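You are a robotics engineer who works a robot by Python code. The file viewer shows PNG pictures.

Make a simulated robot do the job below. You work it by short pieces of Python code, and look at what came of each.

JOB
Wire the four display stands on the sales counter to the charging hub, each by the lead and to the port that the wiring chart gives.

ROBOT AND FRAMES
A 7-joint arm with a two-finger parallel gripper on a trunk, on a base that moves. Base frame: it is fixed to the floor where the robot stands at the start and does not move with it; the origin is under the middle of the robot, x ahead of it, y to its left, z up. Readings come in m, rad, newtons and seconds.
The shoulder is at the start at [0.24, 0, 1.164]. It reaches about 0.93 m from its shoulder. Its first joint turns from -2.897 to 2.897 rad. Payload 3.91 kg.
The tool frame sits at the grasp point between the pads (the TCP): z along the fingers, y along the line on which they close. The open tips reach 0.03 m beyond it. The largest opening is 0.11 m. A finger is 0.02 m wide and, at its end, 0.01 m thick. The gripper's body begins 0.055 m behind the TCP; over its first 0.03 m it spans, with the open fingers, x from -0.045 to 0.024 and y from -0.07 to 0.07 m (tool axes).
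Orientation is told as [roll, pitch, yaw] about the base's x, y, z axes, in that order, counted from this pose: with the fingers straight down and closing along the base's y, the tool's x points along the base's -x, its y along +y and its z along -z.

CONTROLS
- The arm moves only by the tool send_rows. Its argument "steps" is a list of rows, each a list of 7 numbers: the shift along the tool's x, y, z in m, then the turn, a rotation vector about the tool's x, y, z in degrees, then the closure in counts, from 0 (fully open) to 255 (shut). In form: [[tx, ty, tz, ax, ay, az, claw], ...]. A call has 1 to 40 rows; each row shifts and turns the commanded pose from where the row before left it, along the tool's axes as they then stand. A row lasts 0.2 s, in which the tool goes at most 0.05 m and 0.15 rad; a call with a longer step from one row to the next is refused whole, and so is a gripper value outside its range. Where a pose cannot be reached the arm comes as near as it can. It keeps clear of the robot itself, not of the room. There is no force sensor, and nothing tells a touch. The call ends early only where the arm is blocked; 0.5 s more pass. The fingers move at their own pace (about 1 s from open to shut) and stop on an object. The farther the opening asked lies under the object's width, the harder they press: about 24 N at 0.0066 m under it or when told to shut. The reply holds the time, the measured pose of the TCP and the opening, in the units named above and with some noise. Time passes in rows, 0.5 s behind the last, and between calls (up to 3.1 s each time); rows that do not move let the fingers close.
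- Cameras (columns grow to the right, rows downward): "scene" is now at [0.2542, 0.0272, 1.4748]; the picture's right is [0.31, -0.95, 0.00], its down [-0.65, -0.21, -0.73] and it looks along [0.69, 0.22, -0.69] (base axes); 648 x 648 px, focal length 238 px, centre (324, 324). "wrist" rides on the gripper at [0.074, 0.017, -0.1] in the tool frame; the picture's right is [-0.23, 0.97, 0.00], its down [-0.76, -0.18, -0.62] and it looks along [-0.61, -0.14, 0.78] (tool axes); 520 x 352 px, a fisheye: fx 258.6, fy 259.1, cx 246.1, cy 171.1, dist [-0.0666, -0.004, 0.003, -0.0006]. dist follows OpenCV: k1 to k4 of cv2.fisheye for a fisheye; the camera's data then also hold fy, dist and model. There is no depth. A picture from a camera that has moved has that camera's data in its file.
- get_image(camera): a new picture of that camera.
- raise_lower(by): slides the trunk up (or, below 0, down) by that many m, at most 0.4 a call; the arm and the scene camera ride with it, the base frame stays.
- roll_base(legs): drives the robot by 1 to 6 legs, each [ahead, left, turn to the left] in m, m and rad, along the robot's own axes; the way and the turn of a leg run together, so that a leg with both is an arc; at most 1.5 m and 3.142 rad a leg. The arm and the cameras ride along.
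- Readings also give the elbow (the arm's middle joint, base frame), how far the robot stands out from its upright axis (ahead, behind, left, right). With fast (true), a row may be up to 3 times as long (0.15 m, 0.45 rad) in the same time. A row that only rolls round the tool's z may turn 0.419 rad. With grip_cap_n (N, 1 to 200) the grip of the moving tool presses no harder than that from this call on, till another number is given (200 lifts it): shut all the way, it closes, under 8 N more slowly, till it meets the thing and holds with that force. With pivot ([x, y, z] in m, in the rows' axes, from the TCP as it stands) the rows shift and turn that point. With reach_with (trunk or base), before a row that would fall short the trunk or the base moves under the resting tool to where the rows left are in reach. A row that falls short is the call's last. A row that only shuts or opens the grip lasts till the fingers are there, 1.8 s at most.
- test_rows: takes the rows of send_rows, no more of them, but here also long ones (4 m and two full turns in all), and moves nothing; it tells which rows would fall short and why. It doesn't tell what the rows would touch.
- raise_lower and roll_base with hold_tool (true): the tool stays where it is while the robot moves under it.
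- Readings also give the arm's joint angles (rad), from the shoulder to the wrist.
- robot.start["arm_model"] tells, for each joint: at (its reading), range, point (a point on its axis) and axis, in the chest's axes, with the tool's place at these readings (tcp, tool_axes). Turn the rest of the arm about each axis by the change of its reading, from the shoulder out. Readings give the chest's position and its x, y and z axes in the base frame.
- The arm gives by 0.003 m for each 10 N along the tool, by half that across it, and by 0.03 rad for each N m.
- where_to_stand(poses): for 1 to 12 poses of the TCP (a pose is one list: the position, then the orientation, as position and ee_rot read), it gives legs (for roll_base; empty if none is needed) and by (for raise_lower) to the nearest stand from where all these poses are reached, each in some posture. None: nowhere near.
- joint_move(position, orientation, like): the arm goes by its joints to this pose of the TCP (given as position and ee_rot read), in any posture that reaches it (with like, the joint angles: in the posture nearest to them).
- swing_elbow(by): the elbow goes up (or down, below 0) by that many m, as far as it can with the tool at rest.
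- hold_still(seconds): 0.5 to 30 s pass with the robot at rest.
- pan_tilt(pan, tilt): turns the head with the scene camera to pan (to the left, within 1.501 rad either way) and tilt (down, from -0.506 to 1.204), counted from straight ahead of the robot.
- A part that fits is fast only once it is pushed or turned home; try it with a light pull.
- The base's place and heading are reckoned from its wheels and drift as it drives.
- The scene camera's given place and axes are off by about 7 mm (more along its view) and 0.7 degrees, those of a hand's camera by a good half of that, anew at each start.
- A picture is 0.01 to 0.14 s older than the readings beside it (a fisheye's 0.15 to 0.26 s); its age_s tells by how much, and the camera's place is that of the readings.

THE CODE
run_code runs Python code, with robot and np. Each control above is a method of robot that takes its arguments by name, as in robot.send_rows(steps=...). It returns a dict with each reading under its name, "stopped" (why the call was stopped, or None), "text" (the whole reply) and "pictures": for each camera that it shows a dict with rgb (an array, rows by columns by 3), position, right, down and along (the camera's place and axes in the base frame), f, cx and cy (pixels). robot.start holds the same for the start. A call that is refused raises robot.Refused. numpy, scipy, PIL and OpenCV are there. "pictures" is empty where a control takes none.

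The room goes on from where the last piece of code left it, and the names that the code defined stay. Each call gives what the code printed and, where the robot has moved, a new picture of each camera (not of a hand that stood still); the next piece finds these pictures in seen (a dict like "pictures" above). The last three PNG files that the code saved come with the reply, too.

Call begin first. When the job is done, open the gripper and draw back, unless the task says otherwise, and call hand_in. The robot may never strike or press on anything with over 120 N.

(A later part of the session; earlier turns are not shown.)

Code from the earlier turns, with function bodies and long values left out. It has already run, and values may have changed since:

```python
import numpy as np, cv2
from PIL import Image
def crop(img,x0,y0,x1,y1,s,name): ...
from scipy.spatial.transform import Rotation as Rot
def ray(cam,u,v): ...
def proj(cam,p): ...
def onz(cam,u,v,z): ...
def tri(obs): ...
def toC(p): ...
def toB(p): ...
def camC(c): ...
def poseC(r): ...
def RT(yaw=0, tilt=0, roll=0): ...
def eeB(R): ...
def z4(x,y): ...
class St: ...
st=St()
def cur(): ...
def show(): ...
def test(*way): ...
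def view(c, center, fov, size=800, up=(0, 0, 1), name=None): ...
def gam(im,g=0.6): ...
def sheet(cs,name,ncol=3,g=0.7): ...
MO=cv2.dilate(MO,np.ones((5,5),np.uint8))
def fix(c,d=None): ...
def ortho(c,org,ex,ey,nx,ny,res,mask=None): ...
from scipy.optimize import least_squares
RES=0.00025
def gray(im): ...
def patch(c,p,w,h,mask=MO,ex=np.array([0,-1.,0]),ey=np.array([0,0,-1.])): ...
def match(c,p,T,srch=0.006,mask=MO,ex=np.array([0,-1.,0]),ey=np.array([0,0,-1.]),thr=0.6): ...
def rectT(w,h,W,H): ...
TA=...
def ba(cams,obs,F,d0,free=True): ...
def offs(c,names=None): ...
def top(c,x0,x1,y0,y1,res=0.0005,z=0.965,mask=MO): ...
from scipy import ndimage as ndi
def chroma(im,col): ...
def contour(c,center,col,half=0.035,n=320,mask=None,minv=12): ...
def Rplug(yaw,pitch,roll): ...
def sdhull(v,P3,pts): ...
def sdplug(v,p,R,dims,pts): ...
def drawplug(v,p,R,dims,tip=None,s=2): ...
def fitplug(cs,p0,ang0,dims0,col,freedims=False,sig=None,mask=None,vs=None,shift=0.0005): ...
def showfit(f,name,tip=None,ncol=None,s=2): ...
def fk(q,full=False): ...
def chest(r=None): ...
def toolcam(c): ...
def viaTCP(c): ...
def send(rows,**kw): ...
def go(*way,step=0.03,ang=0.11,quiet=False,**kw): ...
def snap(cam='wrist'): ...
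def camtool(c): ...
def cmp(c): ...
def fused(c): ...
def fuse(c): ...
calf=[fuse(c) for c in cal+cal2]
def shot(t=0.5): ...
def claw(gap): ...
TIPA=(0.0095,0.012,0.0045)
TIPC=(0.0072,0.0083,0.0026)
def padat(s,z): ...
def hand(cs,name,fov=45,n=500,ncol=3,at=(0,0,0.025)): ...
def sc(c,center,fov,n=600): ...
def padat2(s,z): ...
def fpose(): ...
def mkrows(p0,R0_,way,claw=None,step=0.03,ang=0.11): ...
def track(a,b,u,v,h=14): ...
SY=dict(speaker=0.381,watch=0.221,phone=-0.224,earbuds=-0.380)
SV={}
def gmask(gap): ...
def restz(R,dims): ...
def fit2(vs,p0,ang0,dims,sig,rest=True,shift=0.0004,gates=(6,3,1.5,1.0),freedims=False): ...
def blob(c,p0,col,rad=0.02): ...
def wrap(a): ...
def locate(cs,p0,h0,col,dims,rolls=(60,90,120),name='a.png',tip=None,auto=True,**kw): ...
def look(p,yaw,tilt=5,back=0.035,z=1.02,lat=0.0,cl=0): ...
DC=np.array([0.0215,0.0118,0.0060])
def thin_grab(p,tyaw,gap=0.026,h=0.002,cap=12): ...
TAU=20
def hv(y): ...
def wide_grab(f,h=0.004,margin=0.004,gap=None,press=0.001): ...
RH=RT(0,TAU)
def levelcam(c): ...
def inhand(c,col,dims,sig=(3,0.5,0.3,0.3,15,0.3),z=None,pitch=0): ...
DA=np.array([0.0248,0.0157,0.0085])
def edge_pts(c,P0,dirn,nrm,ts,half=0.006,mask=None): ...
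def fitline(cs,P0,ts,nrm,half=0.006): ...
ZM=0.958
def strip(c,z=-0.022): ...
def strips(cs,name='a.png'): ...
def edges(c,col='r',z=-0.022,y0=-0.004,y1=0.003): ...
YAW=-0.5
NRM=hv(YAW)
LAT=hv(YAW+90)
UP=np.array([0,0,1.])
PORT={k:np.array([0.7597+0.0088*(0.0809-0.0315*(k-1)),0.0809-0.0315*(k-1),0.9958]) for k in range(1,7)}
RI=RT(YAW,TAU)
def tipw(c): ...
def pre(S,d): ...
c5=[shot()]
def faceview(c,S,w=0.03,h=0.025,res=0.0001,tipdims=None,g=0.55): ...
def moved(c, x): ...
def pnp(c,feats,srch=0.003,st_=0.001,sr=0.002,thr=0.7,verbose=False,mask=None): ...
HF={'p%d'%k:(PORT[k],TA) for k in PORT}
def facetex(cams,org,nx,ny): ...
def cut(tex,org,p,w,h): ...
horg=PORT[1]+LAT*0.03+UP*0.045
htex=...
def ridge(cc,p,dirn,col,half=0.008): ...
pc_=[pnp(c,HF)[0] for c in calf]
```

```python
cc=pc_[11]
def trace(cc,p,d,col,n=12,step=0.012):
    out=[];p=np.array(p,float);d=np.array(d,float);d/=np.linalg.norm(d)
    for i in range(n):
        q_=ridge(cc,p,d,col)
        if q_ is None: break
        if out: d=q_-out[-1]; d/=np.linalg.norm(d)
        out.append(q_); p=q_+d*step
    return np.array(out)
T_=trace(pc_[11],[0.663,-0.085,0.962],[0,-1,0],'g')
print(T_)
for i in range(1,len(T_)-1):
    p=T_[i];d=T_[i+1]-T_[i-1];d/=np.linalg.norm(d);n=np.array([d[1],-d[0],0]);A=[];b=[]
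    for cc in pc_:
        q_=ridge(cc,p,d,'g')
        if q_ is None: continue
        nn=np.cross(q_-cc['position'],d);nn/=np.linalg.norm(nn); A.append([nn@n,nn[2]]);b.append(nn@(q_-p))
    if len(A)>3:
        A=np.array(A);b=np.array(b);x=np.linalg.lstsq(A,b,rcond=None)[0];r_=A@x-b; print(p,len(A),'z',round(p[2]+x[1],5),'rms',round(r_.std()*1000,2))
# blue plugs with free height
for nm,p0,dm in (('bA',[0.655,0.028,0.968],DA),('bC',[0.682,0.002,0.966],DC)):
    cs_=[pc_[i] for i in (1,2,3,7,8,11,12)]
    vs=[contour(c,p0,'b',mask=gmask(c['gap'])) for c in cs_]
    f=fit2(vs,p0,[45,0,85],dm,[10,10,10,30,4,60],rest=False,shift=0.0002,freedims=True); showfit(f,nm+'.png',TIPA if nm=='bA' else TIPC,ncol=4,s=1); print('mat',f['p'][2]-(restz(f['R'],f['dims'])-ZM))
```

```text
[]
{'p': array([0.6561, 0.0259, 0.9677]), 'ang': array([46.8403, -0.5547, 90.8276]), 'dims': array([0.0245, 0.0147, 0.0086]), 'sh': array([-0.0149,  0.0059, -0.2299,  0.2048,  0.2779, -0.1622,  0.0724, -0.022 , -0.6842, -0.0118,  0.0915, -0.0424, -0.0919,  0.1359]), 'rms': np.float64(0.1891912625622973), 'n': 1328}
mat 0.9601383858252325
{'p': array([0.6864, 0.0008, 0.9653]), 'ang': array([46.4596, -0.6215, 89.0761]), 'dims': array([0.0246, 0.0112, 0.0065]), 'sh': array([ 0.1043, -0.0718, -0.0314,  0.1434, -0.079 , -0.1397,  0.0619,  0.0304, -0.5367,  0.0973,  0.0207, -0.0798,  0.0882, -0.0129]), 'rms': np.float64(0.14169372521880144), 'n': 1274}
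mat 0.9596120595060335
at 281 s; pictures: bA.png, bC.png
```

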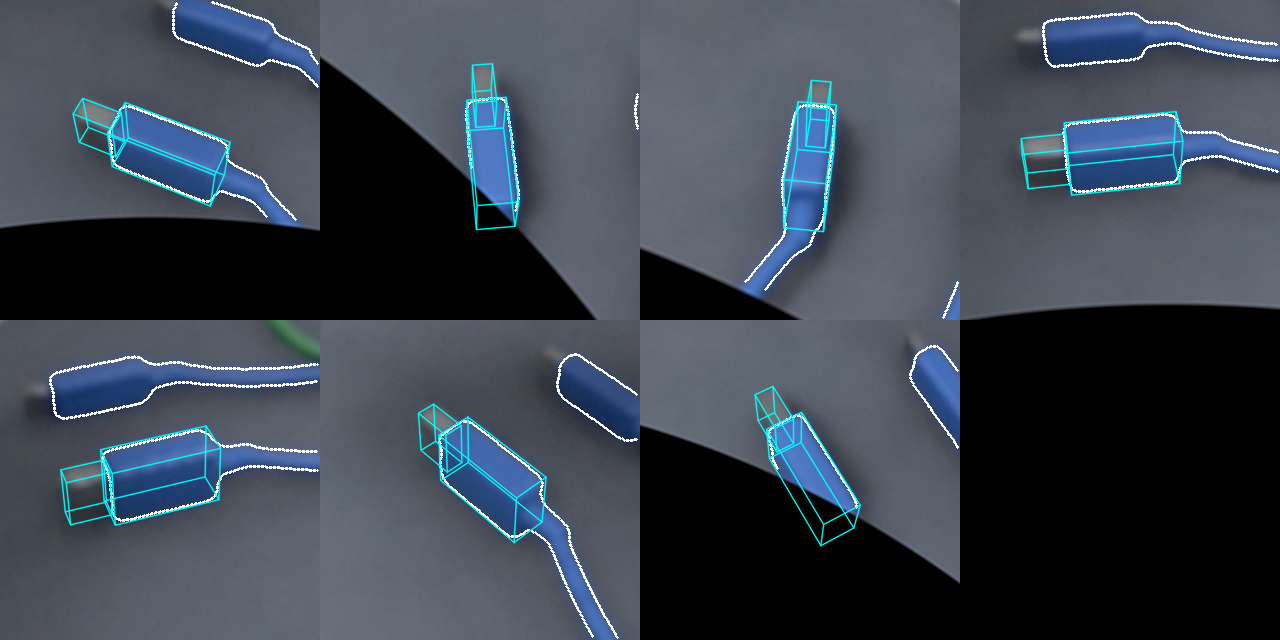

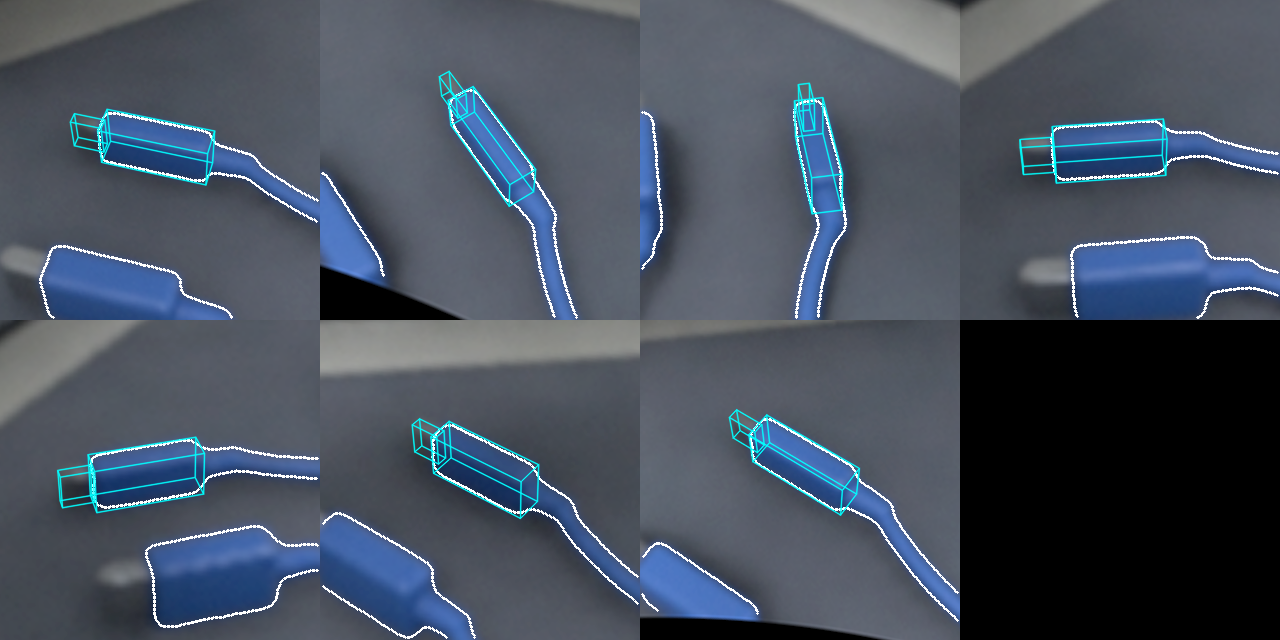

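```python
ZM=0.9597; LOW=0.0288
DA=np.array([0.0245,0.0157,0.0085]); DC=np.array([0.0235,0.0116,0.0064]); TIPA=(0.009,0.012,0.0045); TIPC=(0.0065,0.0083,0.0026)
st.tip=np.array([0.0314,-0.0002,-0.0246])
FR=np.array([NRM,LAT,UP])
def meas(S,feats,t=0.5,verbose=False,col='r'):
    c=shot(t); cc,x,n=pnp(c,feats,verbose=verbose); e=FR@(tipw(cc)-S); st.c=c; st.cc=cc
    ea=np.degrees(Rot.from_matrix(cc['fR']@RI.T).as_rotvec())@FR.T
    ec=FR@(st.cp+st.cR@RH.T@st.tip-S)
    print('tip',np.round(e*1000,2),'cmd',np.round(ec*1000,2),'fused',np.round(FR@(tipw(c)-S)*1000,1),'ang',np.round(ea,1),'n',n,'gap',c['gap'],'edges',edges(c,col))
    return e
def nudge(d,step=0.002,**kw): return go((st.cp+FR.T@np.array(d,float),st.cR),step=step,quiet=True,**kw)
def tipview(cc,S,g=0.55):
    d=dict(cc); d['cam']='fixed'; return faceview(d,S,w=0.02,h=0.02,g=g)
S=PORT[5]; vs_=[]
e=meas(S,HF)
for d in (0.007,0.004,0.002):
    nudge([-d-e[0],-e[1],-e[2]]); e=meas(S,HF); vs_.append(tipview(st.cc,S))
Image.fromarray(np.hstack(vs_)).save('a.png')
```

```text
tip [-14.92   0.28   2.22] cmd [-14.1  -0.    1.8] fused [-14.1  -0.5   2.4] ang [0.  0.3 0.1] n 10 gap 0.0148 edges [29.6 24.2  1.5]
tip [-7.3   0.28 -2.35] cmd [-6.18 -0.28 -0.42] fused [-6.1 -0.2 -2.3] ang [0.  0.2 0.1] n 10 gap 0.0148 edges [35.6 24.6  1.6]
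tip [-3.9   0.25  1.11] cmd [-2.88 -0.56  1.94] fused [-3.1 -0.4  1. ] ang [-0.   0.3  0.1] n 12 gap 0.0148 edges [29.5 24.3  1.6]
tip [-2.06  0.14  1.61] cmd [-0.98 -0.81  0.82] fused [-1.1 -0.7  1.7] ang [-0.   0.1  0.1] n 12 gap 0.0148 edges [33.3 24.6  1.4]
at 286 s; pictures: scene, wrist, a.png
```

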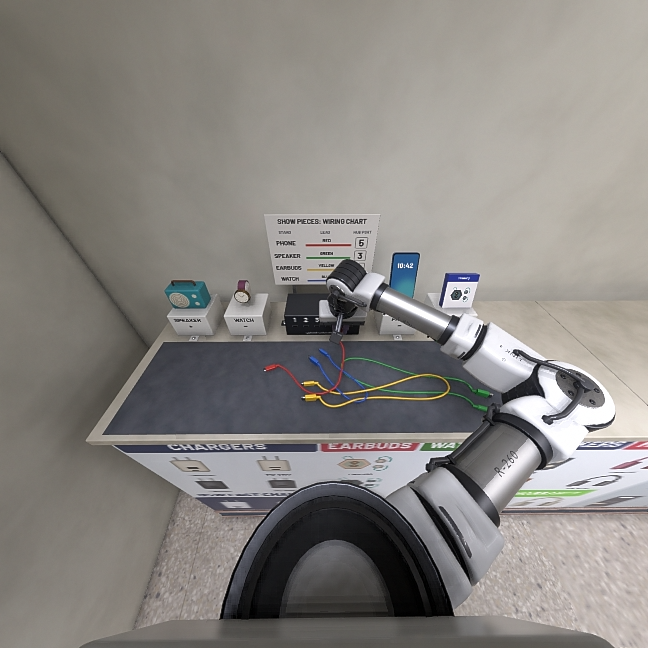

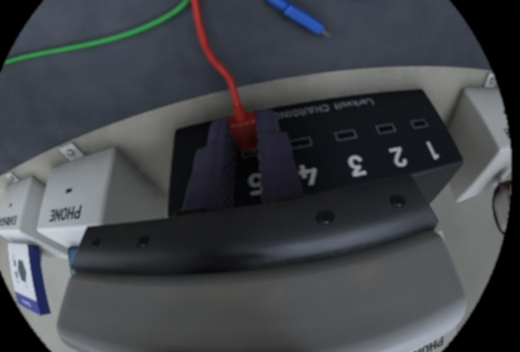

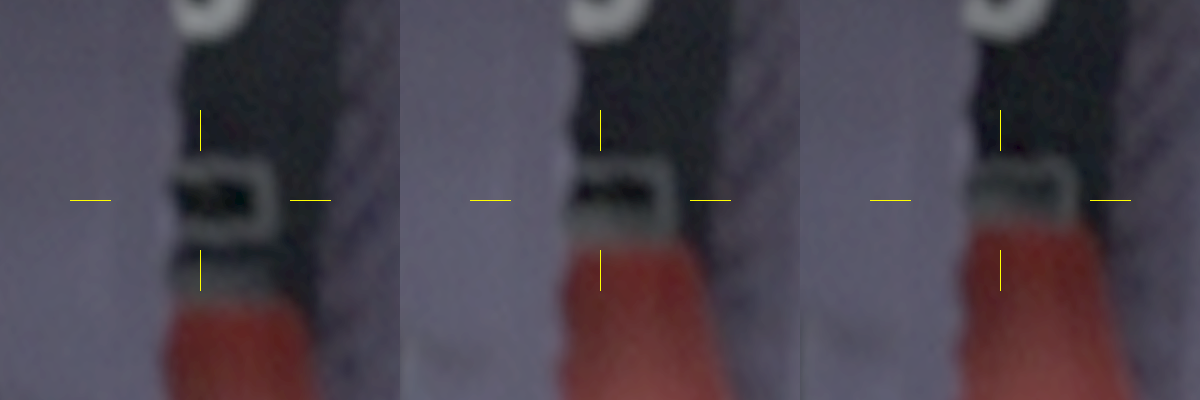

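```python
for c in st.log[-5:]: print(c['chest'][0],c['q'],c['r']['t'] if 'r' in c else '')
def meas(S,feats,t=0.5,verbose=False,col='r'):
    c=shot(t); cc,x,n=pnp(c,feats,verbose=verbose); e=FR@(tipw(cc)-S); st.c=c; st.cc=cc
    ea=np.degrees(Rot.from_matrix(cc['fR']@RI.T).as_rotvec())@FR.T
    ec=FR@(st.cp+st.cR@RH.T@st.tip-S)
    print('tip',np.round(e*1000,2),'cmd',np.round(ec*1000,2),'fused',np.round(FR@(tipw(c)-S)*1000,1),'ang',np.round(ea,1),'n',n,'gap',c['gap'],'ed',edges(c,col)[1:],'chest',round(c['chest'][0][2],4))
    return e
nudge([-0.008,0,0]); meas(S,HF); meas(S,HF,2)
for d in ([0,0,-0.0005],[0,0,-0.0005],[0,0,-0.0005],[0,0,-0.0005],[0,0,0.0005],[0,0,0.0005],[0,0,0.0005],[0.001,0,0],[0.001,0,0],[0.001,0,0],[0.001,0,0],[0,0,0]):
    nudge(d); meas(S,HF)
```

```text
[0.1412 0.0004 1.1562] [1.161, 1.588, -1.412, 2.128, -1.754, 1.501, -2.175] 
[0.1412 0.0004 1.1562] [1.161, 1.588, -1.412, 2.128, -1.754, 1.501, -2.175] 
[0.1412 0.0004 1.1562] [1.148, 1.585, -1.424, 2.103, -1.765, 1.492, -2.183] 
[0.1412 0.0004 1.1562] [1.141, 1.59, -1.419, 2.091, -1.758, 1.494, -2.189] 
[0.1411 0.0004 1.1562] [1.138, 1.59, -1.419, 2.086, -1.761, 1.491, -2.192] 
tip [-10.34   0.18   1.44] cmd [-8.98 -0.81  0.82] fused [-9.  -1.   1.7] ang [0.  0.3 0. ] n 10 gap 0.0148 ed [24.5  1.5] chest 1.1562
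tip [-11.24   0.17   1.44] cmd [-8.98 -0.81  0.82] fused [-10.8  -0.4   1.3] ang [-0.   0.3  0.1] n 10 gap 0.0148 ed [24.5  1.5] chest 1.1562
tip [-10.3    0.2    0.41] cmd [-8.98 -0.81  0.32] fused [-8.9 -0.4  0.2] ang [0.  0.3 0. ] n 10 gap 0.0148 ed [24.7  1.5] chest 1.1562
tip [-10.36   0.19  -0.62] cmd [-8.98 -0.81 -0.18] fused [-9.6 -0.8 -1.1] ang [0.  0.3 0.1] n 10 gap 0.0148 ed [24.5  1.5] chest 1.1562
tip [-10.39   0.16  -0.58] cmd [-8.98 -0.81 -0.68] fused [-9.6 -0.7 -1. ] ang [0.  0.3 0. ] n 10 gap 0.0148 ed [24.6  1.4] chest 1.1562
tip [-10.27  -0.82  -1.65] cmd [-8.98 -0.81 -1.18] fused [-9.8 -1.1 -2.1] ang [0.  0.3 0.1] n 10 gap 0.0148 ed [24.7  1.5] chest 1.1562
tip [-10.36  -0.83  -0.61] cmd [-8.98 -0.81 -0.68] fused [-9.  -1.2 -0.9] ang [0.  0.3 0. ] n 10 gap 0.0148 ed [24.6  1.5] chest 1.1562
tip [-10.37  -0.83  -0.66] cmd [-8.98 -0.81 -0.18] fused [-9.  -1.2 -0.9] ang [0.  0.3 0. ] n 10 gap 0.0148 ed [24.7  1.5] chest 1.1562
tip [-10.27  -0.98   0.52] cmd [-8.98 -0.81  0.32] fused [-9.4 -1.6  0.4] ang [0.  0.3 0.1] n 10 gap 0.0148 ed [24.7  1.5] chest 1.1562
tip [-9.15 -0.98  0.49] cmd [-7.98 -0.81  0.32] fused [-8.  -1.6  0.5] ang [0.  0.3 0.1] n 10 gap 0.0148 ed [24.5  1.5] chest 1.1562
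tip [-8.23 -0.93  0.48] cmd [-6.98 -0.81  0.32] fused [-7.8 -1.4  0.3] ang [0.  0.3 0. ] n 10 gap 0.0148 ed [24.8  1.5] chest 1.1562
tip [-7.32 -0.97  0.46] cmd [-5.98 -0.81  0.32] fused [-6.  -1.3 -0.2] ang [0.  0.3 0. ] n 10 gap 0.0148 ed [24.7  1.5] chest 1.1562
tip [-6.39 -1.   -0.45] cmd [-4.98 -0.81  0.32] fused [-5.9 -1.4 -0.4] ang [0.  0.3 0.1] n 10 gap 0.0148 ed [24.7  1.4] chest 1.1562
tip [-6.38 -1.02 -0.41] cmd [-4.98 -0.81  0.32] fused [-5.9 -1.4 -0.3] ang [0.  0.3 0.1] n 10 gap 0.0148 ed [24.8  1.5] chest 1.1562
at 300 s; pictures: scene, wrist
```

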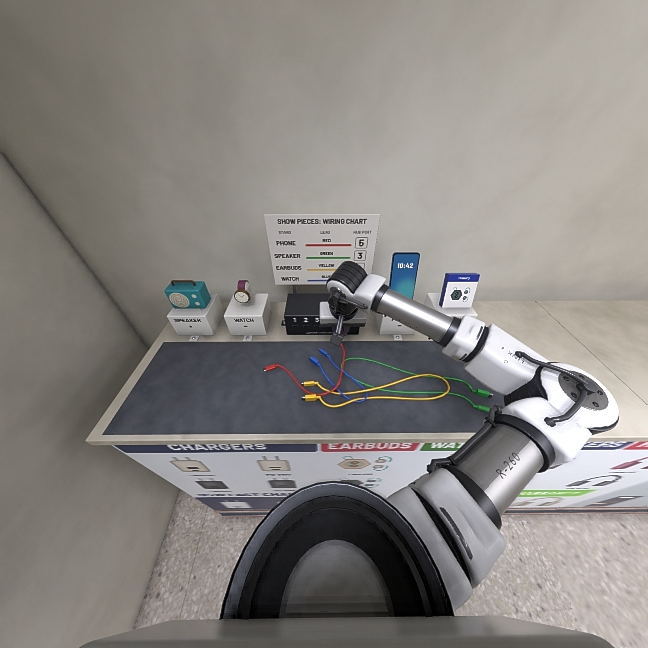

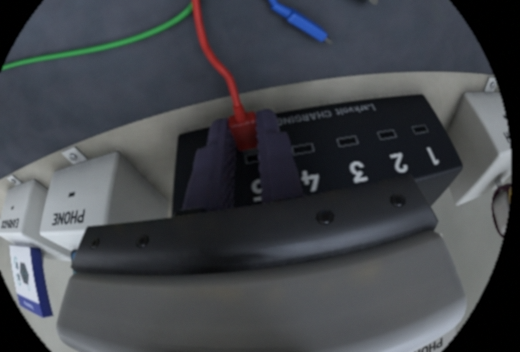

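```python
def feed(S,feats,until,col='r',tol=0.00056,maxn=25,off=(0,0),lag=0.003,t=0.5):
    e=meas(S,feats,col=col,t=t); out=[]; lag0=None
    for i in range(maxn):
        err=e[1:]-np.array(off); cor=np.where(np.abs(err)>tol,-np.sign(err)*np.minimum(np.abs(err)*0.7,0.0015),0)
        ec=FR@(st.cp+st.cR@RH.T@st.tip-S)
        if lag0 is None: lag0=ec[0]-e[0]
        if e[0]>=until and not cor.any(): break
        if ec[0]-e[0]-lag0>lag: print('held back'); break
        fwd=0.001 if (not cor.any() or e[0]<-0.004 or e[0]>0.0015) and e[0]<until else 0
        nudge([fwd,cor[0],cor[1]]); e=meas(S,feats,col=col,t=t); out.append(st.cc)
    return e,out
e,out=feed(S,HF,0.004)
ims=[tipview(c,S) for c in out[-8:]]
while len(ims)<8: ims.append(ims[0]*0)
Image.fromarray(np.vstack([np.hstack(ims[:4]),np.hstack(ims[4:])])).save('a.png')
```

```text
tip [-6.37 -1.01 -0.43] cmd [-4.98 -0.81  0.32] fused [-5.9 -1.4 -0.3] ang [-0.   0.3  0.1] n 10 gap 0.0148 ed [24.7  1.5] chest 1.1562
tip [-6.36  0.02 -0.47] cmd [-3.98 -0.1   0.32] fused [-5.9 -0.6 -0.4] ang [-0.   0.3  0.1] n 10 gap 0.0148 ed [24.6  1.5] chest 1.1562
tip [-5.28  0.06 -0.64] cmd [-2.98 -0.1   0.32] fused [-4.1 -0.3 -0.6] ang [0.  0.3 0.1] n 10 gap 0.0148 ed [24.5  1.4] chest 1.1562
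tip [-4.44 -0.03 -0.52] cmd [-1.98 -0.1   0.77] fused [-3.7 -0.4 -0.3] ang [-0.   0.3  0.1] n 10 gap 0.0148 ed [24.6  1.4] chest 1.1562
tip [-3.29  0.03  0.35] cmd [-0.98 -0.1   0.77] fused [-1.9 -0.5  0.7] ang [0.  0.2 0.1] n 12 gap 0.0148 ed [24.5  1.5] chest 1.1562
tip [-2.55  0.    1.03] cmd [ 0.02 -0.1   0.77] fused [-1.5 -0.4  0.8] ang [-0.   0.2  0.1] n 12 gap 0.0148 ed [25.1  1.3] chest 1.1562
tip [-2.21 -0.1   1.09] cmd [ 0.02 -0.1   0.05] fused [-1.  -0.2  0.9] ang [-0.   0.2  0. ] n 12 gap 0.0148 ed [25.1  1.3] chest 1.1562
tip [-2.29  0.22  0.98] cmd [ 0.02 -0.1  -0.71] fused [-1.  -0.2  0.9] ang [-0.1 -0.1 -0. ] n 12 gap 0.0148 ed [25.2  1.3] chest 1.1562
tip [-2.32  0.23  0.97] cmd [ 0.02 -0.1  -1.39] fused [-1.  -0.2  0.9] ang [-0.  -0.1  0. ] n 12 gap 0.0148 ed [25.   1.3] chest 1.1562
tip [-2.36  0.48  0.77] cmd [ 0.02 -0.1  -2.07] fused [-1.3 -0.3  0.9] ang [-0.1 -0.2 -0. ] n 12 gap 0.0148 ed [25.1  1.3] chest 1.1563
tip [-2.35  0.52  0.7 ] cmd [ 0.02 -0.1  -2.61] fused [-1.3  0.3  0.9] ang [ 0.  -0.3  0.1] n 12 gap 0.0148 ed [25.   1.3] chest 1.1563
tip [-2.37  0.51  0.3 ] cmd [ 0.02 -0.1  -3.1 ] fused [-1.3  0.   0.4] ang [-0.  -0.2  0. ] n 12 gap 0.0148 ed [25.4  1.2] chest 1.1563
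tip [-1.81  0.56 -0.1 ] cmd [ 1.02 -0.1  -3.1 ] fused [-1.  -0.3 -0.7] ang [ 0.  -0.1  0.1] n 12 gap 0.0148 ed [26.   1.2] chest 1.1555
tip [-1.81  0.56 -0.15] cmd [ 1.02 -0.49 -3.1 ] fused [-0.9 -0.3 -0.5] ang [ 0.  -0.1  0.1] n 12 gap 0.0148 ed [25.8  1.2] chest 1.1555
tip [-1.17  0.56 -0.05] cmd [ 2.02 -0.49 -3.1 ] fused [-0.4 -0.3 -0.8] ang [ 0. -0.  0.] n 12 gap 0.0148 ed [25.6  1.2] chest 1.1555
tip [-1.12  0.49 -0.02] cmd [ 2.02 -0.89 -3.1 ] fused [-0.5 -0.4 -0.8] ang [ 0.1 -0.1  0.2] n 12 gap 0.0148 ed [25.7  1.2] chest 1.1555
tip [-1.11  0.5  -0.04] cmd [ 3.02 -0.89 -3.1 ] fused [-0.5 -0.4 -0.8] ang [ 0.1 -0.1  0.2] n 12 gap 0.0148 ed [26.   1.2] chest 1.1555
tip [-0.12  0.17 -0.1 ] cmd [ 4.02 -0.89 -3.1 ] fused [ 0.7 -0.9 -0.3] ang [0.1 0.2 0.2] n 12 gap 0.0148 ed [26.   1.2] chest 1.1555
tip [0.41 0.11 0.03] cmd [ 5.02 -0.89 -3.1 ] fused [ 1.  -0.6 -0.6] ang [0.  0.3 0.1] n 12 gap 0.0148 ed [26.3  1.2] chest 1.1555
held back
at 317 s; pictures: scene, wrist, a.png
```

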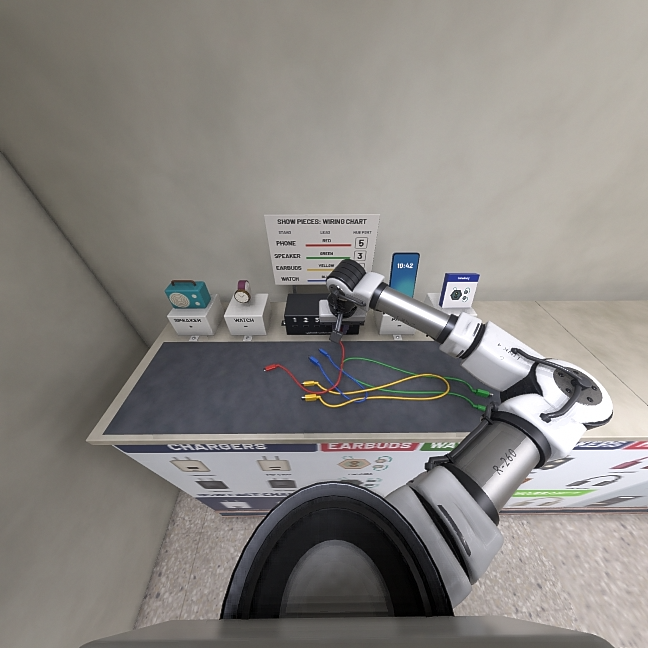

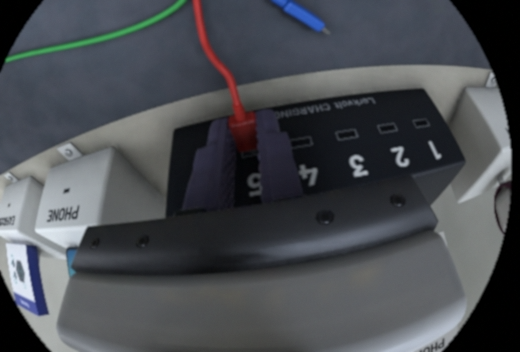

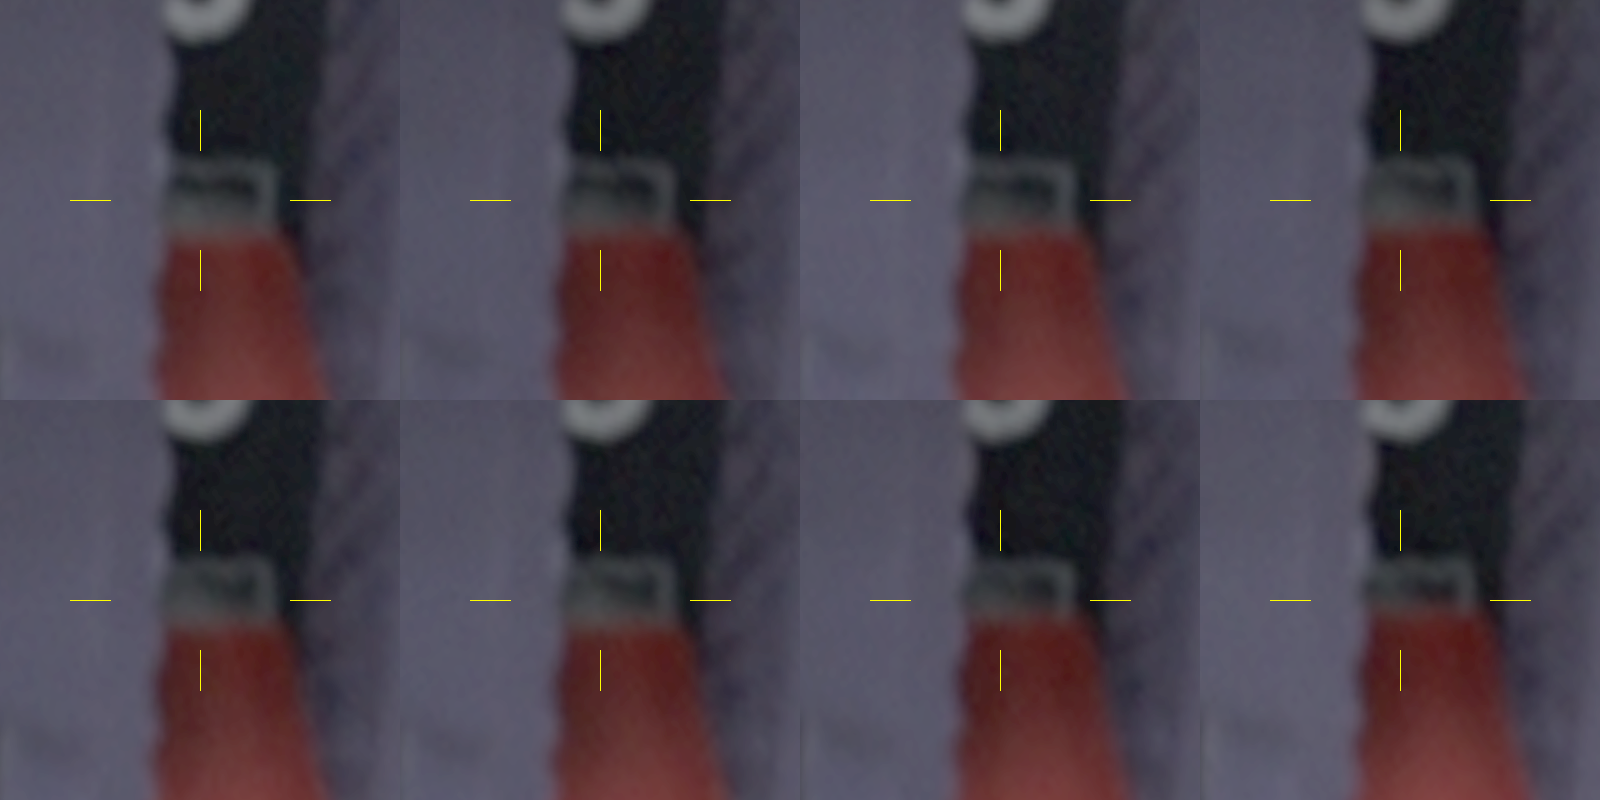

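```python
nudge([-0.001,0.0006,0.003],step=0.0015); e=meas(S,HF); out=[st.cc]
for i in range(7):
    nudge([0.0012,0,0]); e=meas(S,HF); out.append(st.cc)
ims=[tipview(c,S) for c in out[-8:]]
Image.fromarray(np.vstack([np.hstack(ims[:4]),np.hstack(ims[4:])])).save('a.png')
```

```text
tip [0.38 0.11 0.09] cmd [ 4.02 -0.29 -0.1 ] fused [ 0.5 -0.3 -0.4] ang [0.  0.4 0. ] n 12 gap 0.0148 ed [26.   1.2] chest 1.1553
tip [0.34 0.09 0.09] cmd [ 5.22 -0.29 -0.1 ] fused [ 0.5 -0.4 -0.3] ang [-0.   0.4 -0. ] n 12 gap 0.0148 ed [26.3  1.2] chest 1.1554
tip [0.76 0.19 0.04] cmd [ 6.42 -0.29 -0.1 ] fused [ 0.7 -0.4 -1.3] ang [-0.1  0.6  0. ] n 12 gap 0.0148 ed [26.1  1.2] chest 1.1554
tip [1.38 0.24 0.03] cmd [ 7.62 -0.29 -0.1 ] fused [ 1.8 -0.5 -0.1] ang [-0.1  0.7  0. ] n 12 gap 0.0148 ed [26.   1.2] chest 1.1554
tip [1.54 0.24 0.07] cmd [ 8.82 -0.29 -0.1 ] fused [ 2.  -0.4 -0.1] ang [-0.1  0.8  0.1] n 12 gap 0.0148 ed [26.1  1.2] chest 1.1554
tip [4.1  0.28 0.06] cmd [10.02 -0.29 -0.1 ] fused [ 4.6 -1.4 -0.4] ang [-0.1  0.9  0.1] n 12 gap 0.0148 ed [26.2  1.2] chest 1.1554
tip [4.5  0.26 0.12] cmd [11.22 -0.29 -0.1 ] fused [ 5.  -1.6 -0.3] ang [-0.1  0.9  0. ] n 12 gap 0.0148 ed [26.2  1.1] chest 1.1554
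tip [ 5.14  0.32 -0.01] cmd [12.42 -0.29 -0.1 ] fused [ 6.4 -0.9  0. ] ang [-0.   0.9  0.1] n 12 gap 0.0148 ed [25.8  1.1] chest 1.1554
at 325 s; pictures: scene, wrist, a.png
```

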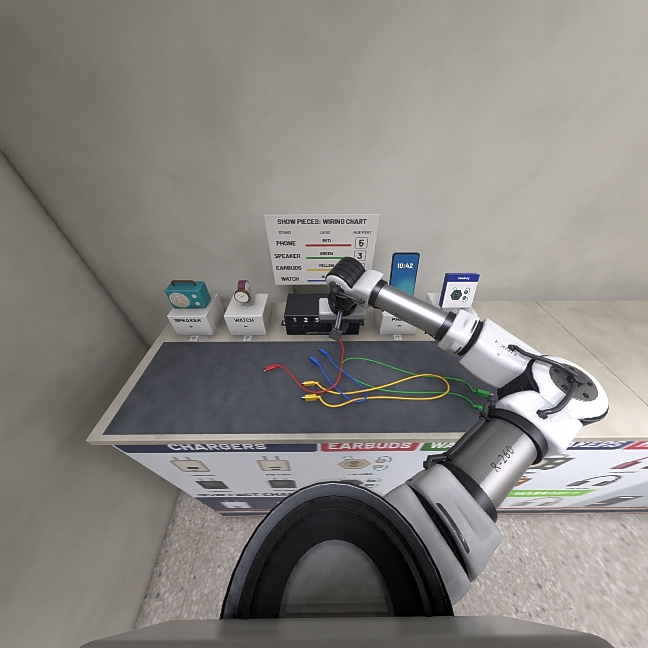

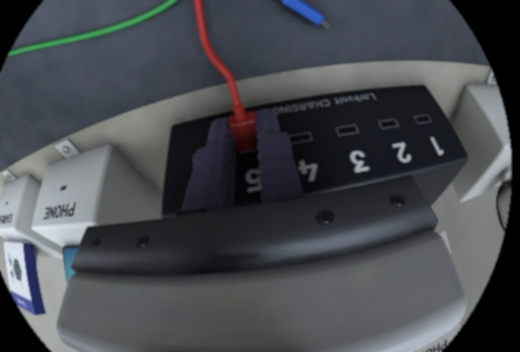

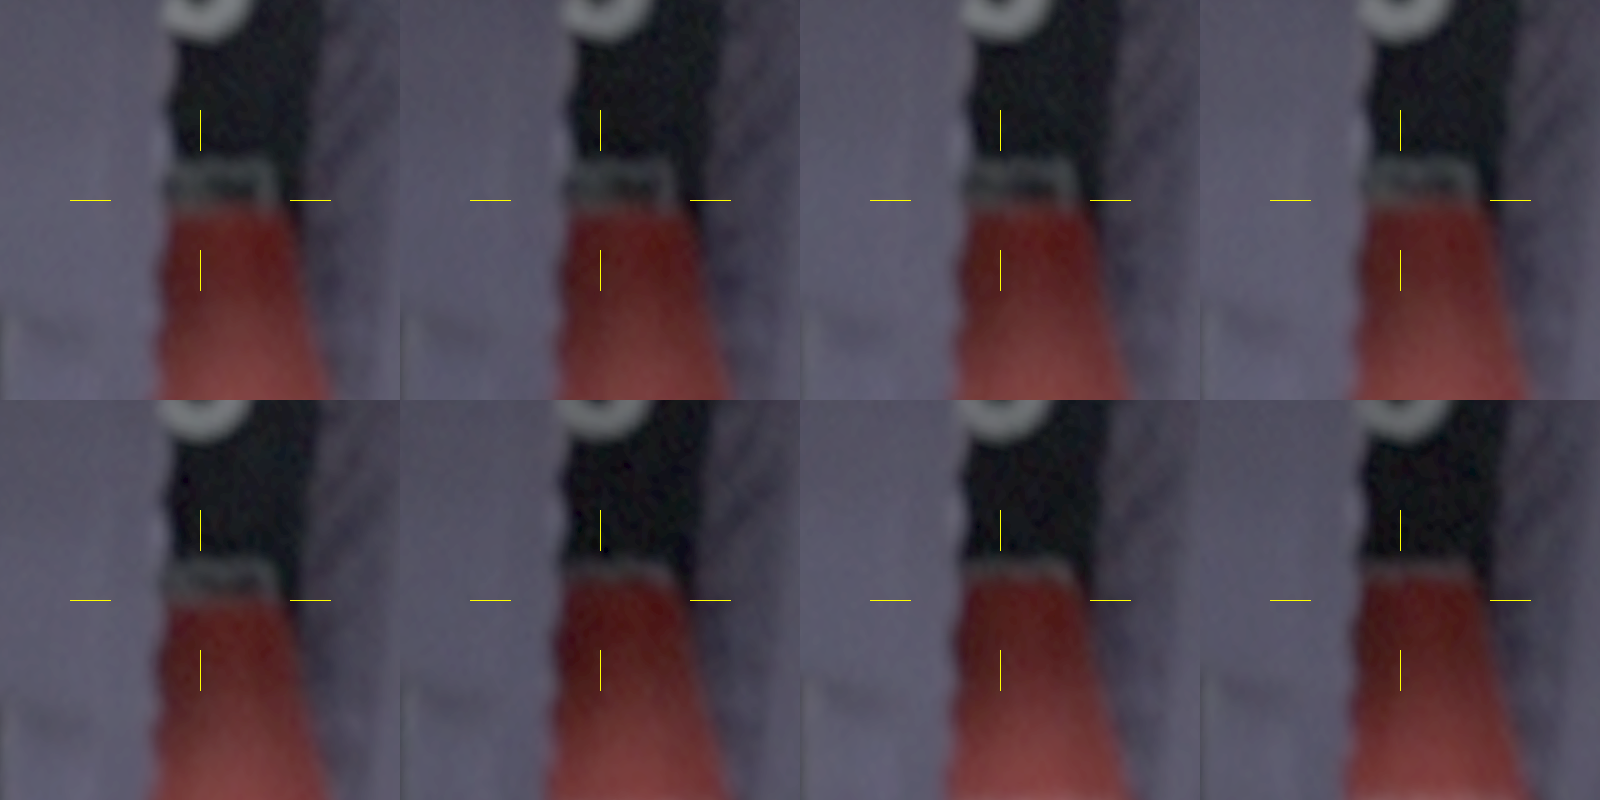

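```python
out=[]
for i in range(4):
    nudge([0.001,0,0]); e=meas(S,HF); out.append(st.cc)
    if i>=2 and abs(e[0]-ep[0])<0.0002: break
    ep=e
Image.fromarray(np.hstack([tipview(c,S) for c in out])).save('a.png')
```

```text
tip [5.92 0.27 0.08] cmd [13.42 -0.29 -0.1 ] fused [ 7.3 -0.3  0. ] ang [-0.1  0.9  0.1] n 12 gap 0.0148 ed [25.7  1.1] chest 1.1554
tip [6.33 0.31 0.01] cmd [14.42 -0.29 -0.1 ] fused [ 7.6 -0.1 -0.5] ang [-0.1  1.   0.1] n 12 gap 0.0148 ed [26.2  1.2] chest 1.1542
tip [6.35 0.3  0.02] cmd [15.42 -0.29 -0.1 ] fused [ 7.7 -0.2 -0.7] ang [-0.1  1.3  0.1] n 12 gap 0.0148 ed [26.2  1.2] chest 1.1541
at 327 s; pictures: scene, wrist, a.png
```

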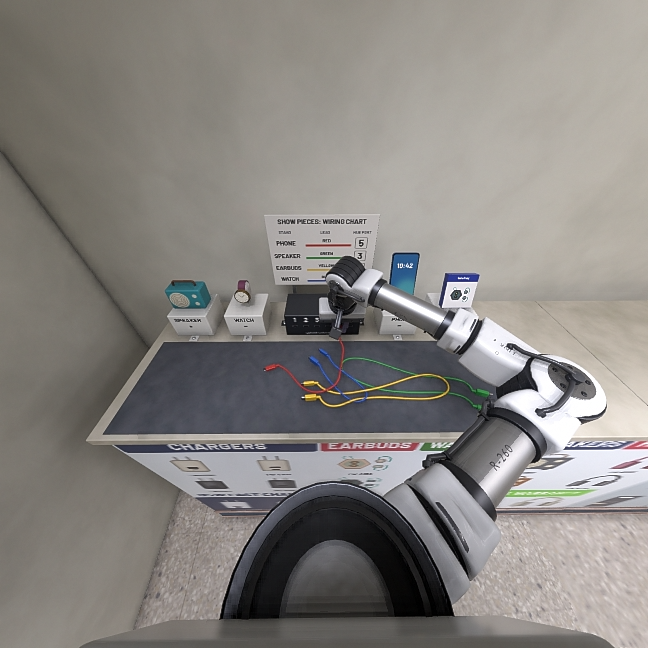

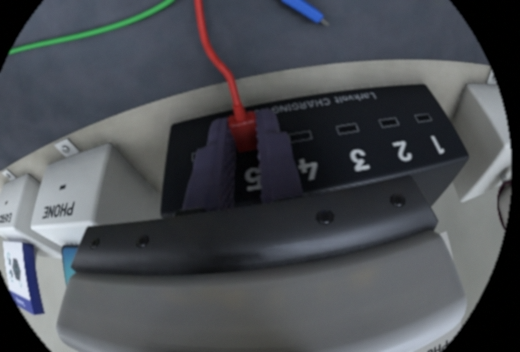

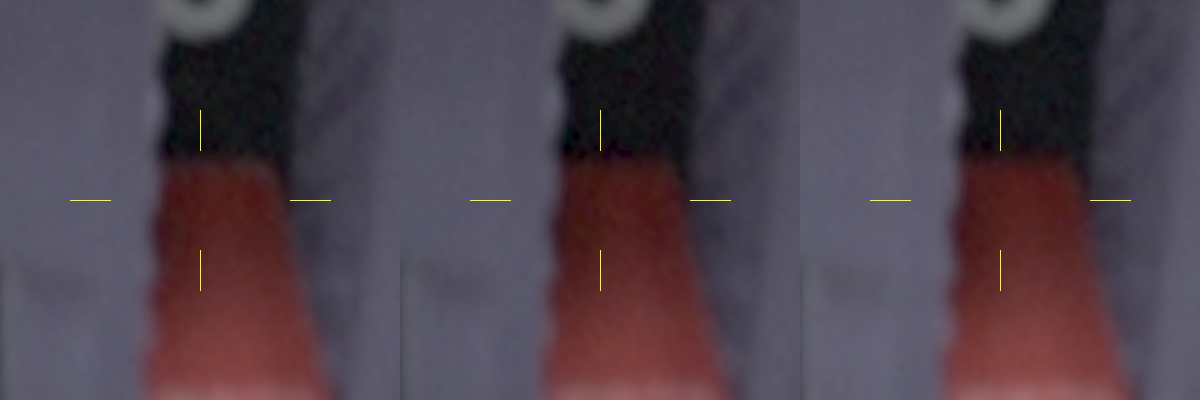

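```python
nudge([-0.0078,0,0]); e=meas(S,HF)
nudge([-0.001,0,0]); e=meas(S,HF)
nudge([0.0012,0,0]); e=meas(S,HF)
send([[0,0,0,0,0,0,claw(0.0215)]]); e=meas(S,HF); a=st.cc
go((st.cp+np.array([-0.008,0,0.025]),RI),step=0.006,quiet=True)
go((st.cp+np.array([-0.02,0,0.01]),RI,0),step=0.01,quiet=True)
go(([0.70,-0.05,1.065],RT(-30,15)),quiet=True); c=shot(); cc,x,n=pnp(c,HF,verbose=True)
Image.fromarray(np.hstack([tipview(a,S),gam(view(cc,S-NRM*0.012,22,400)['rgb'],0.55)])).save('a.png'); show()
```

```text
tip [6.2  0.29 0.13] cmd [ 7.62 -0.29 -0.1 ] fused [ 7.4 -0.6 -0.4] ang [-0.1 -0.1 -0.1] n 12 gap 0.0148 ed [26.   1.2] chest 1.1546
tip [6.2  0.3  0.13] cmd [ 6.62 -0.29 -0.1 ] fused [ 7.8 -1.   0.1] ang [-0.  -0.1  0. ] n 12 gap 0.0148 ed [26.1  1.2] chest 1.1546
tip [6.28 0.32 0.09] cmd [ 7.82 -0.29 -0.1 ] fused [ 7.6 -0.7  0. ] ang [ 0.  -0.   0.1] n 12 gap 0.0148 ed [26.2  1.2] chest 1.1547
tip [5.1  0.34 0.15] cmd [ 7.82 -0.29 -0.1 ] fused [ 5.8 -1.3 -0.3] ang [-0.  0.  0.] n 12 gap 0.0216 ed [27.2  2.1] chest 1.1547
pnp ['p1', 'p2', 'p3', 'd1', 'd2', 'd5', 'd6', 'l1', 'l2', 'l3', 'l5', 'l6', 't0', 't1', 't2', 't3'] [ 0.14  1.37  0.08 -1.44 -1.81  0.88] sd [0.13 0.16 0.12] rms 0.07
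p [ 0.697  -0.0494  1.0664] roll,tilt,yaw [ -0.11  14.84 -29.79] gap 0.1095 q [1.105, 1.721, -1.36, 2.073, -1.595, 1.662, -1.656] elb [ 0.432 -0.302  1.218] t 336.7
at 337 s; pictures: scene, wrist, a.png
```

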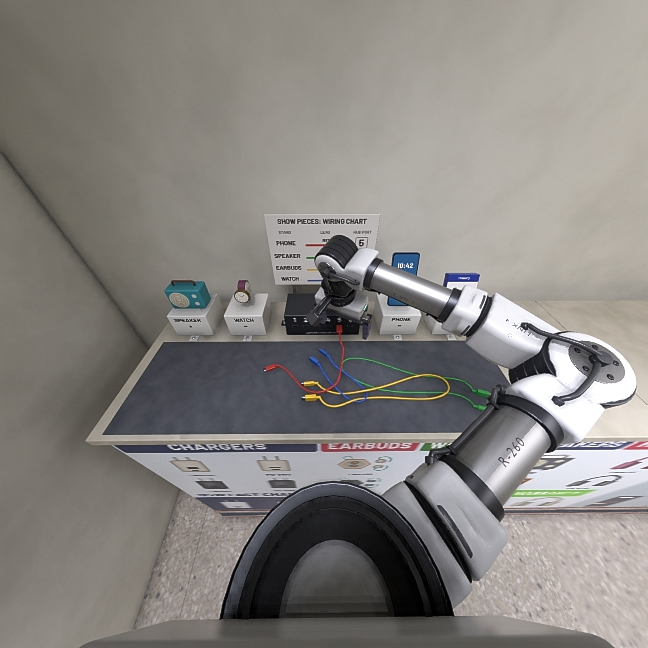

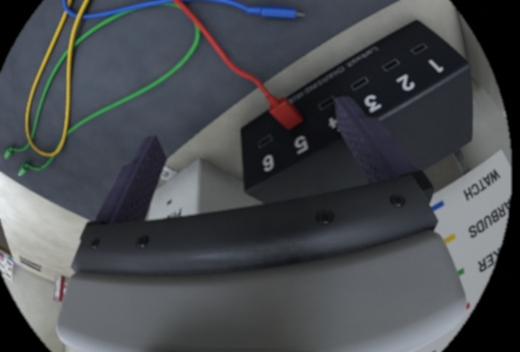

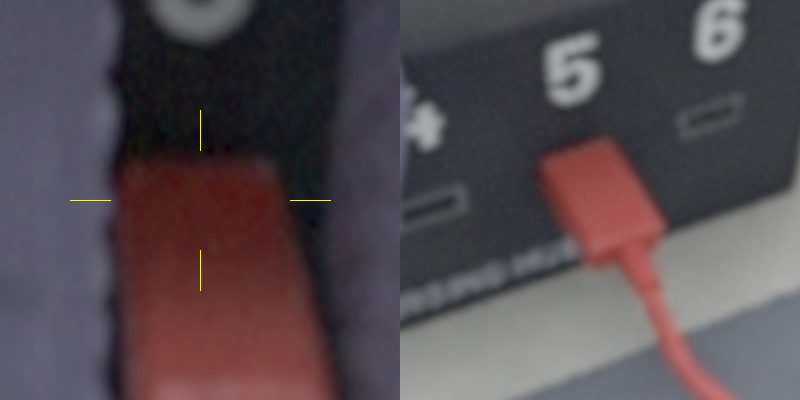

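```python
go(([0.68,-0.03,1.15],RT(0,25)),([0.71,-0.01,1.23],RT(0,35)),quiet=True); c=shot()
Image.fromarray(gam(view(fix(c),[0.86,0,1.15],60,(900,650))['rgb'],0.9)).save('b.png')
go(([0.67,-0.1,1.12],RT(-10,25)),quiet=True)
for n in ('phone','earbuds'):
    y=SY[n]; SV[n]=[]
    for p,R in [([0.68,y+0.03,1.03],RT(-30,30)),([0.705,y-0.015,1.02],RT(0,42)),([0.70,y-0.015,1.06],RT(0,25)),([0.71,y-0.01,1.02],RT(0,22)),([0.68,y-0.05,1.03],RT(15 if n=='phone' else 0,35))]:
        if not go((p,R),quiet=True): break
        SV[n].append(shot()); print(st.r['joint angles'])
ims=[gam(ortho(fix(c),[0.757,SY[n]+0.07,1.06],[0,-1,0],[0,0,-1],300,240,0.14/300),0.9) for n in ('phone','earbuds') for c in SV[n]]
while len(ims)<10: ims.append(ims[0]*0)
Image.fromarray(np.vstack([np.hstack(ims[:5]),np.hstack(ims[5:])])).save('a.png')
```

```text
[1.489, 1.562, -1.44, 2.229, -1.99, 1.518, -1.895]
[1.689, 1.44, -1.477, 2.147, -1.957, 1.068, -2.641]
[1.562, 1.623, -1.391, 1.997, -1.634, 1.318, -2.688]
[1.517, 1.599, -1.473, 1.97, -1.672, 1.309, -2.674]
STOPPED None ['out of reach, approached as far as the arm can']
t: 349.3
position: [0.9397, 0.0302, 1.0257]
ee_rot: [0.004, -0.549, 0.575]
finger_gap: 0.1095
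joint angles: [1.688, 1.555, -1.475, 2.007, -1.609, 1.121, -3.011]
elbow: [0.5539, -0.2327, 1.1682]
out of reach, approached as far as the arm can: row 4 (row 4: joint 7 at its end (1 is at the shoulder); short by 0.014 m and 0.087 rad)
joints allow a turn about the tool's z of: [5.934, 0.0]
trunk travel left (down, up): [-0.679, 0.004]
robot x, y, heading: [0.2044, 0.0165, 0.384]
stands out: [0.724, 0.34, 0.34, 0.421]
chest position: [0.3349, 0.069, 1.1695]
chest axes: [[0.9295, 0.3689, 0.0], [-0.3689, 0.9295, 0.0001], [0.0, -0.0001, 1.0]]
head pan, tilt: [0.0, 0.752]
[1.669, 1.66, -1.524, 1.937, -1.852, 1.22, -2.29]
STOPPED None ['out of reach, approached as far as the arm can']
t: 354.2
position: [1.0037, -0.0807, 1.0227]
ee_rot: [0.01, -0.706, 0.323]
finger_gap: 0.1095
joint angles: [1.745, 1.646, -1.604, 1.791, -1.581, 0.819, -3.012]
elbow: [0.5349, -0.2378, 1.1948]
out of reach, approached as far as the arm can: row 6 (row 6: joint 7 at its end (1 is at the shoulder); short by 0.006 m and 0.07 rad)
joints allow a turn about the tool's z of: [6.109, 0.0]
trunk travel left (down, up): [-0.685, -0.003]
robot x, y, heading: [0.2044, 0.0165, 0.384]
stands out: [0.736, 0.34, 0.34, 0.456]
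chest position: [0.3349, 0.0692, 1.169]
chest axes: [[0.9295, 0.3689, 0.0], [-0.3689, 0.9295, -0.0001], [0.0, 0.0001, 1.0]]
head pan, tilt: [0.0, 0.752]
at 354 s; pictures: scene, wrist, b.png, a.png
```

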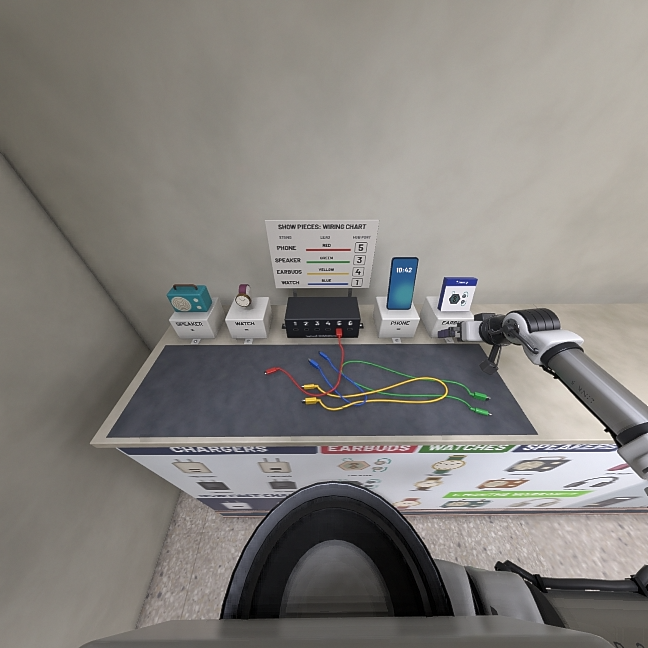

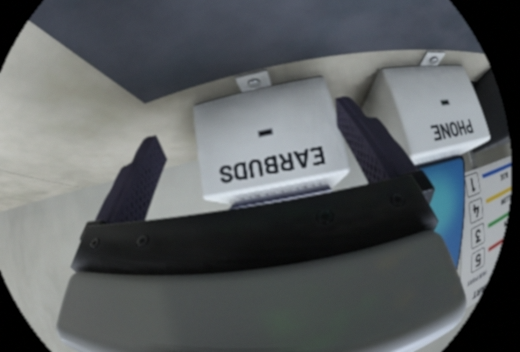

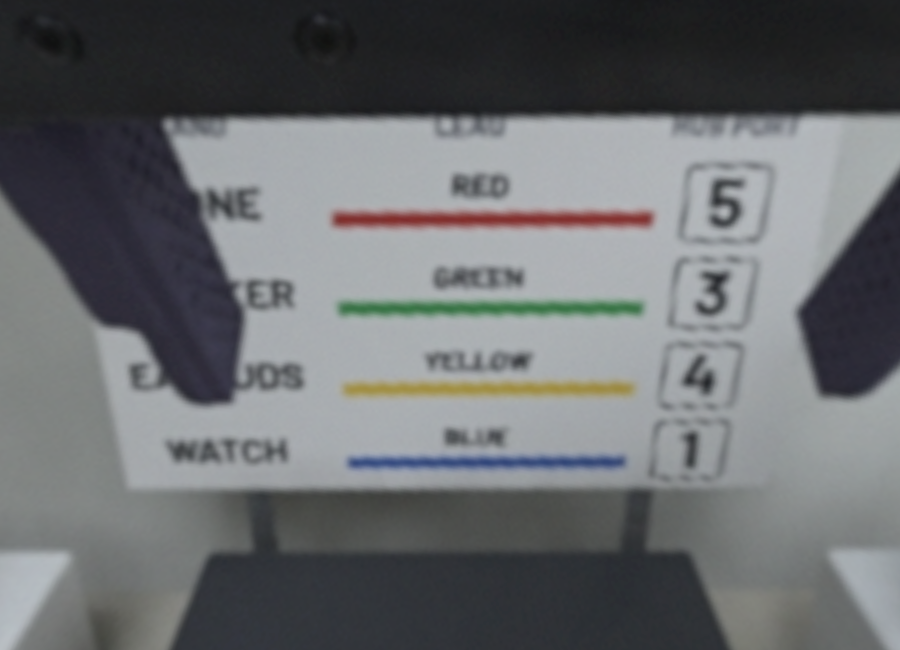

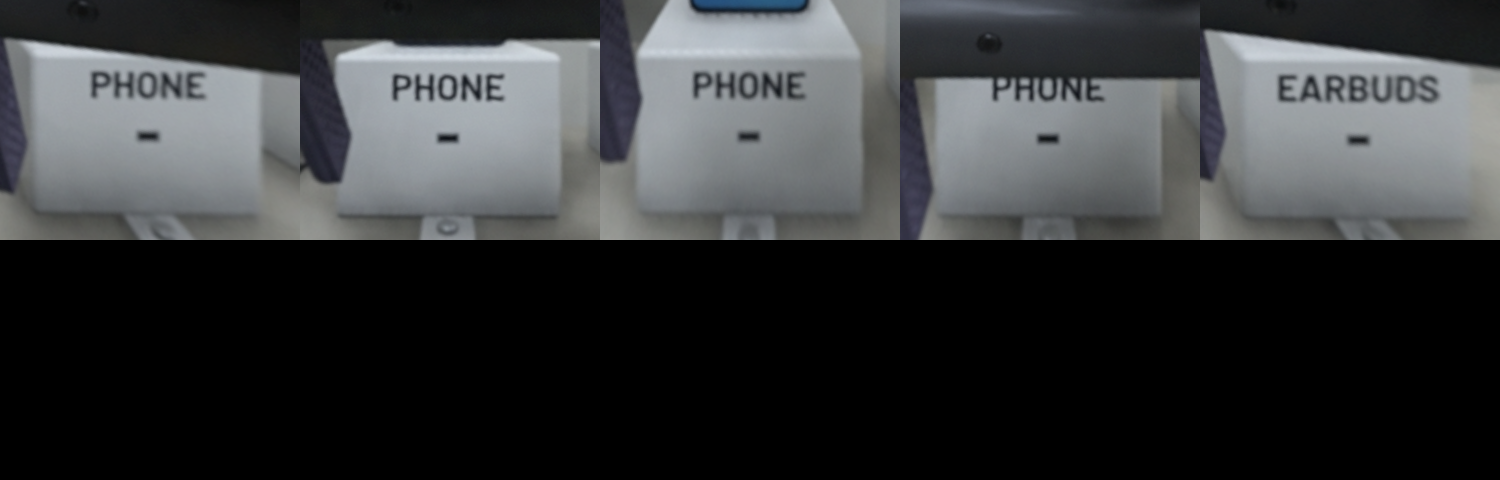

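```python
SV['earbuds'].append(shot())
def resync():
    c=shot(); st.cp,st.cR=c['fp'].copy(),c['fR'].copy()
resync()
TS=cv2.GaussianBlur((-rectT(0.0098,0.004,0.008,0.005)).astype(np.float32),(0,0),3)
x_=(np.arange(49)-24)*RES; TB=cv2.GaussianBlur(-(np.hypot(x_[None],x_[:,None])<0.0033).astype(np.float32),(0,0),3)
STD={}
def build(n,ref=1,xprior=0.0015):
    cs=[fix(c) for c in SV[n]]; y=SY[n]; S=np.array([0.7597+0.0088*y,y,0.996]); T0=TB if n=='speaker' else TS
    for it in range(3):
        S=match(cs[ref],S,T0,srch=0.008,mask=gmask(0.11),ex=-LAT,ey=-UP)[2]
        feats={'s':(S,T0)}
        W={'phone':0.026,'watch':0.026,'speaker':0.035,'earbuds':0.037}[n]
        for j,dy in enumerate(np.arange(-W+0.004,W-0.003,0.0073)):
            for nm,dz,h in (('t',0.0235,0.0085),('l',0.0185,0.004)):
                p=S+LAT*dy+UP*dz; feats['%s%d'%(nm,j)]=(p,patch(cs[ref],p,0.006,h,MO,-LAT,-UP)[0])
        ob=[]
        for i,c in enumerate(cs):
            for k,(p,T) in feats.items():
                m=match(c,p,T,srch=0.003,mask=gmask(0.11),ex=-LAT,ey=-UP,thr=0.85)
                if m: ob.append((i,k,m[0]))
        base=[fix(c) for c in SV[n]]
        def res(x):
            cc=[moved(c,x[5+6*i:11+6*i]) for i,c in enumerate(base)]
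            Rx=Rot.from_euler('z',x[4]).as_matrix()
            return np.concatenate([(proj(cc[i],S+x[:3]+Rx@(feats[k][0]-S)*(1+x[3]))-uv)/0.15 for i,k,uv in ob]+[x[5:].reshape(-1,6)[:,:3].ravel()/0.0005,x[5:].reshape(-1,6)[:,3:].ravel()/0.001,[x[4]/0.01,((S+x[:3])[0]-(0.7597+0.0088*y))/xprior]])
        s=least_squares(res,np.zeros(5+6*len(cs)),loss='soft_l1',x_scale=0.001); x=s.x; S=S+x[:3]
        cs=[moved(c,x[5+6*i:11+6*i]) for i,c in enumerate(base)]
    sd=np.sqrt(np.diag(np.linalg.inv(s.jac.T@s.jac)))
    print(n,S,'line X',round(0.7597+0.0088*y,4),'yaw',np.degrees(x[4]).round(2),'sd',sd[:3]*1000,'n',len(ob),'rms',s.fun[:2*len(ob)].std()*0.15)
    STD[n]=(S,feats)
for n in SV: build(n)
```

```text
speaker [0.7636 0.3873 0.9952] line X 0.7631 yaw 0.13 sd [0.6969 0.2884 0.4196] n 67 rms 0.0489846412431584
watch [0.7627 0.2275 0.9952] line X 0.7616 yaw -0.09 sd [0.7304 0.2689 0.4633] n 52 rms 0.05832853752298324
phone [ 0.7582 -0.223   0.9954] line X 0.7577 yaw -0.12 sd [0.8396 0.304  0.5812] n 51 rms 0.06791156866346783
earbuds [ 0.756  -0.3829  0.9952] line X 0.7564 yaw -0.06 sd [1.0643 0.5282 0.6123] n 42 rms 0.03869936934920932
at 355 s; pictures: scene, wrist
```

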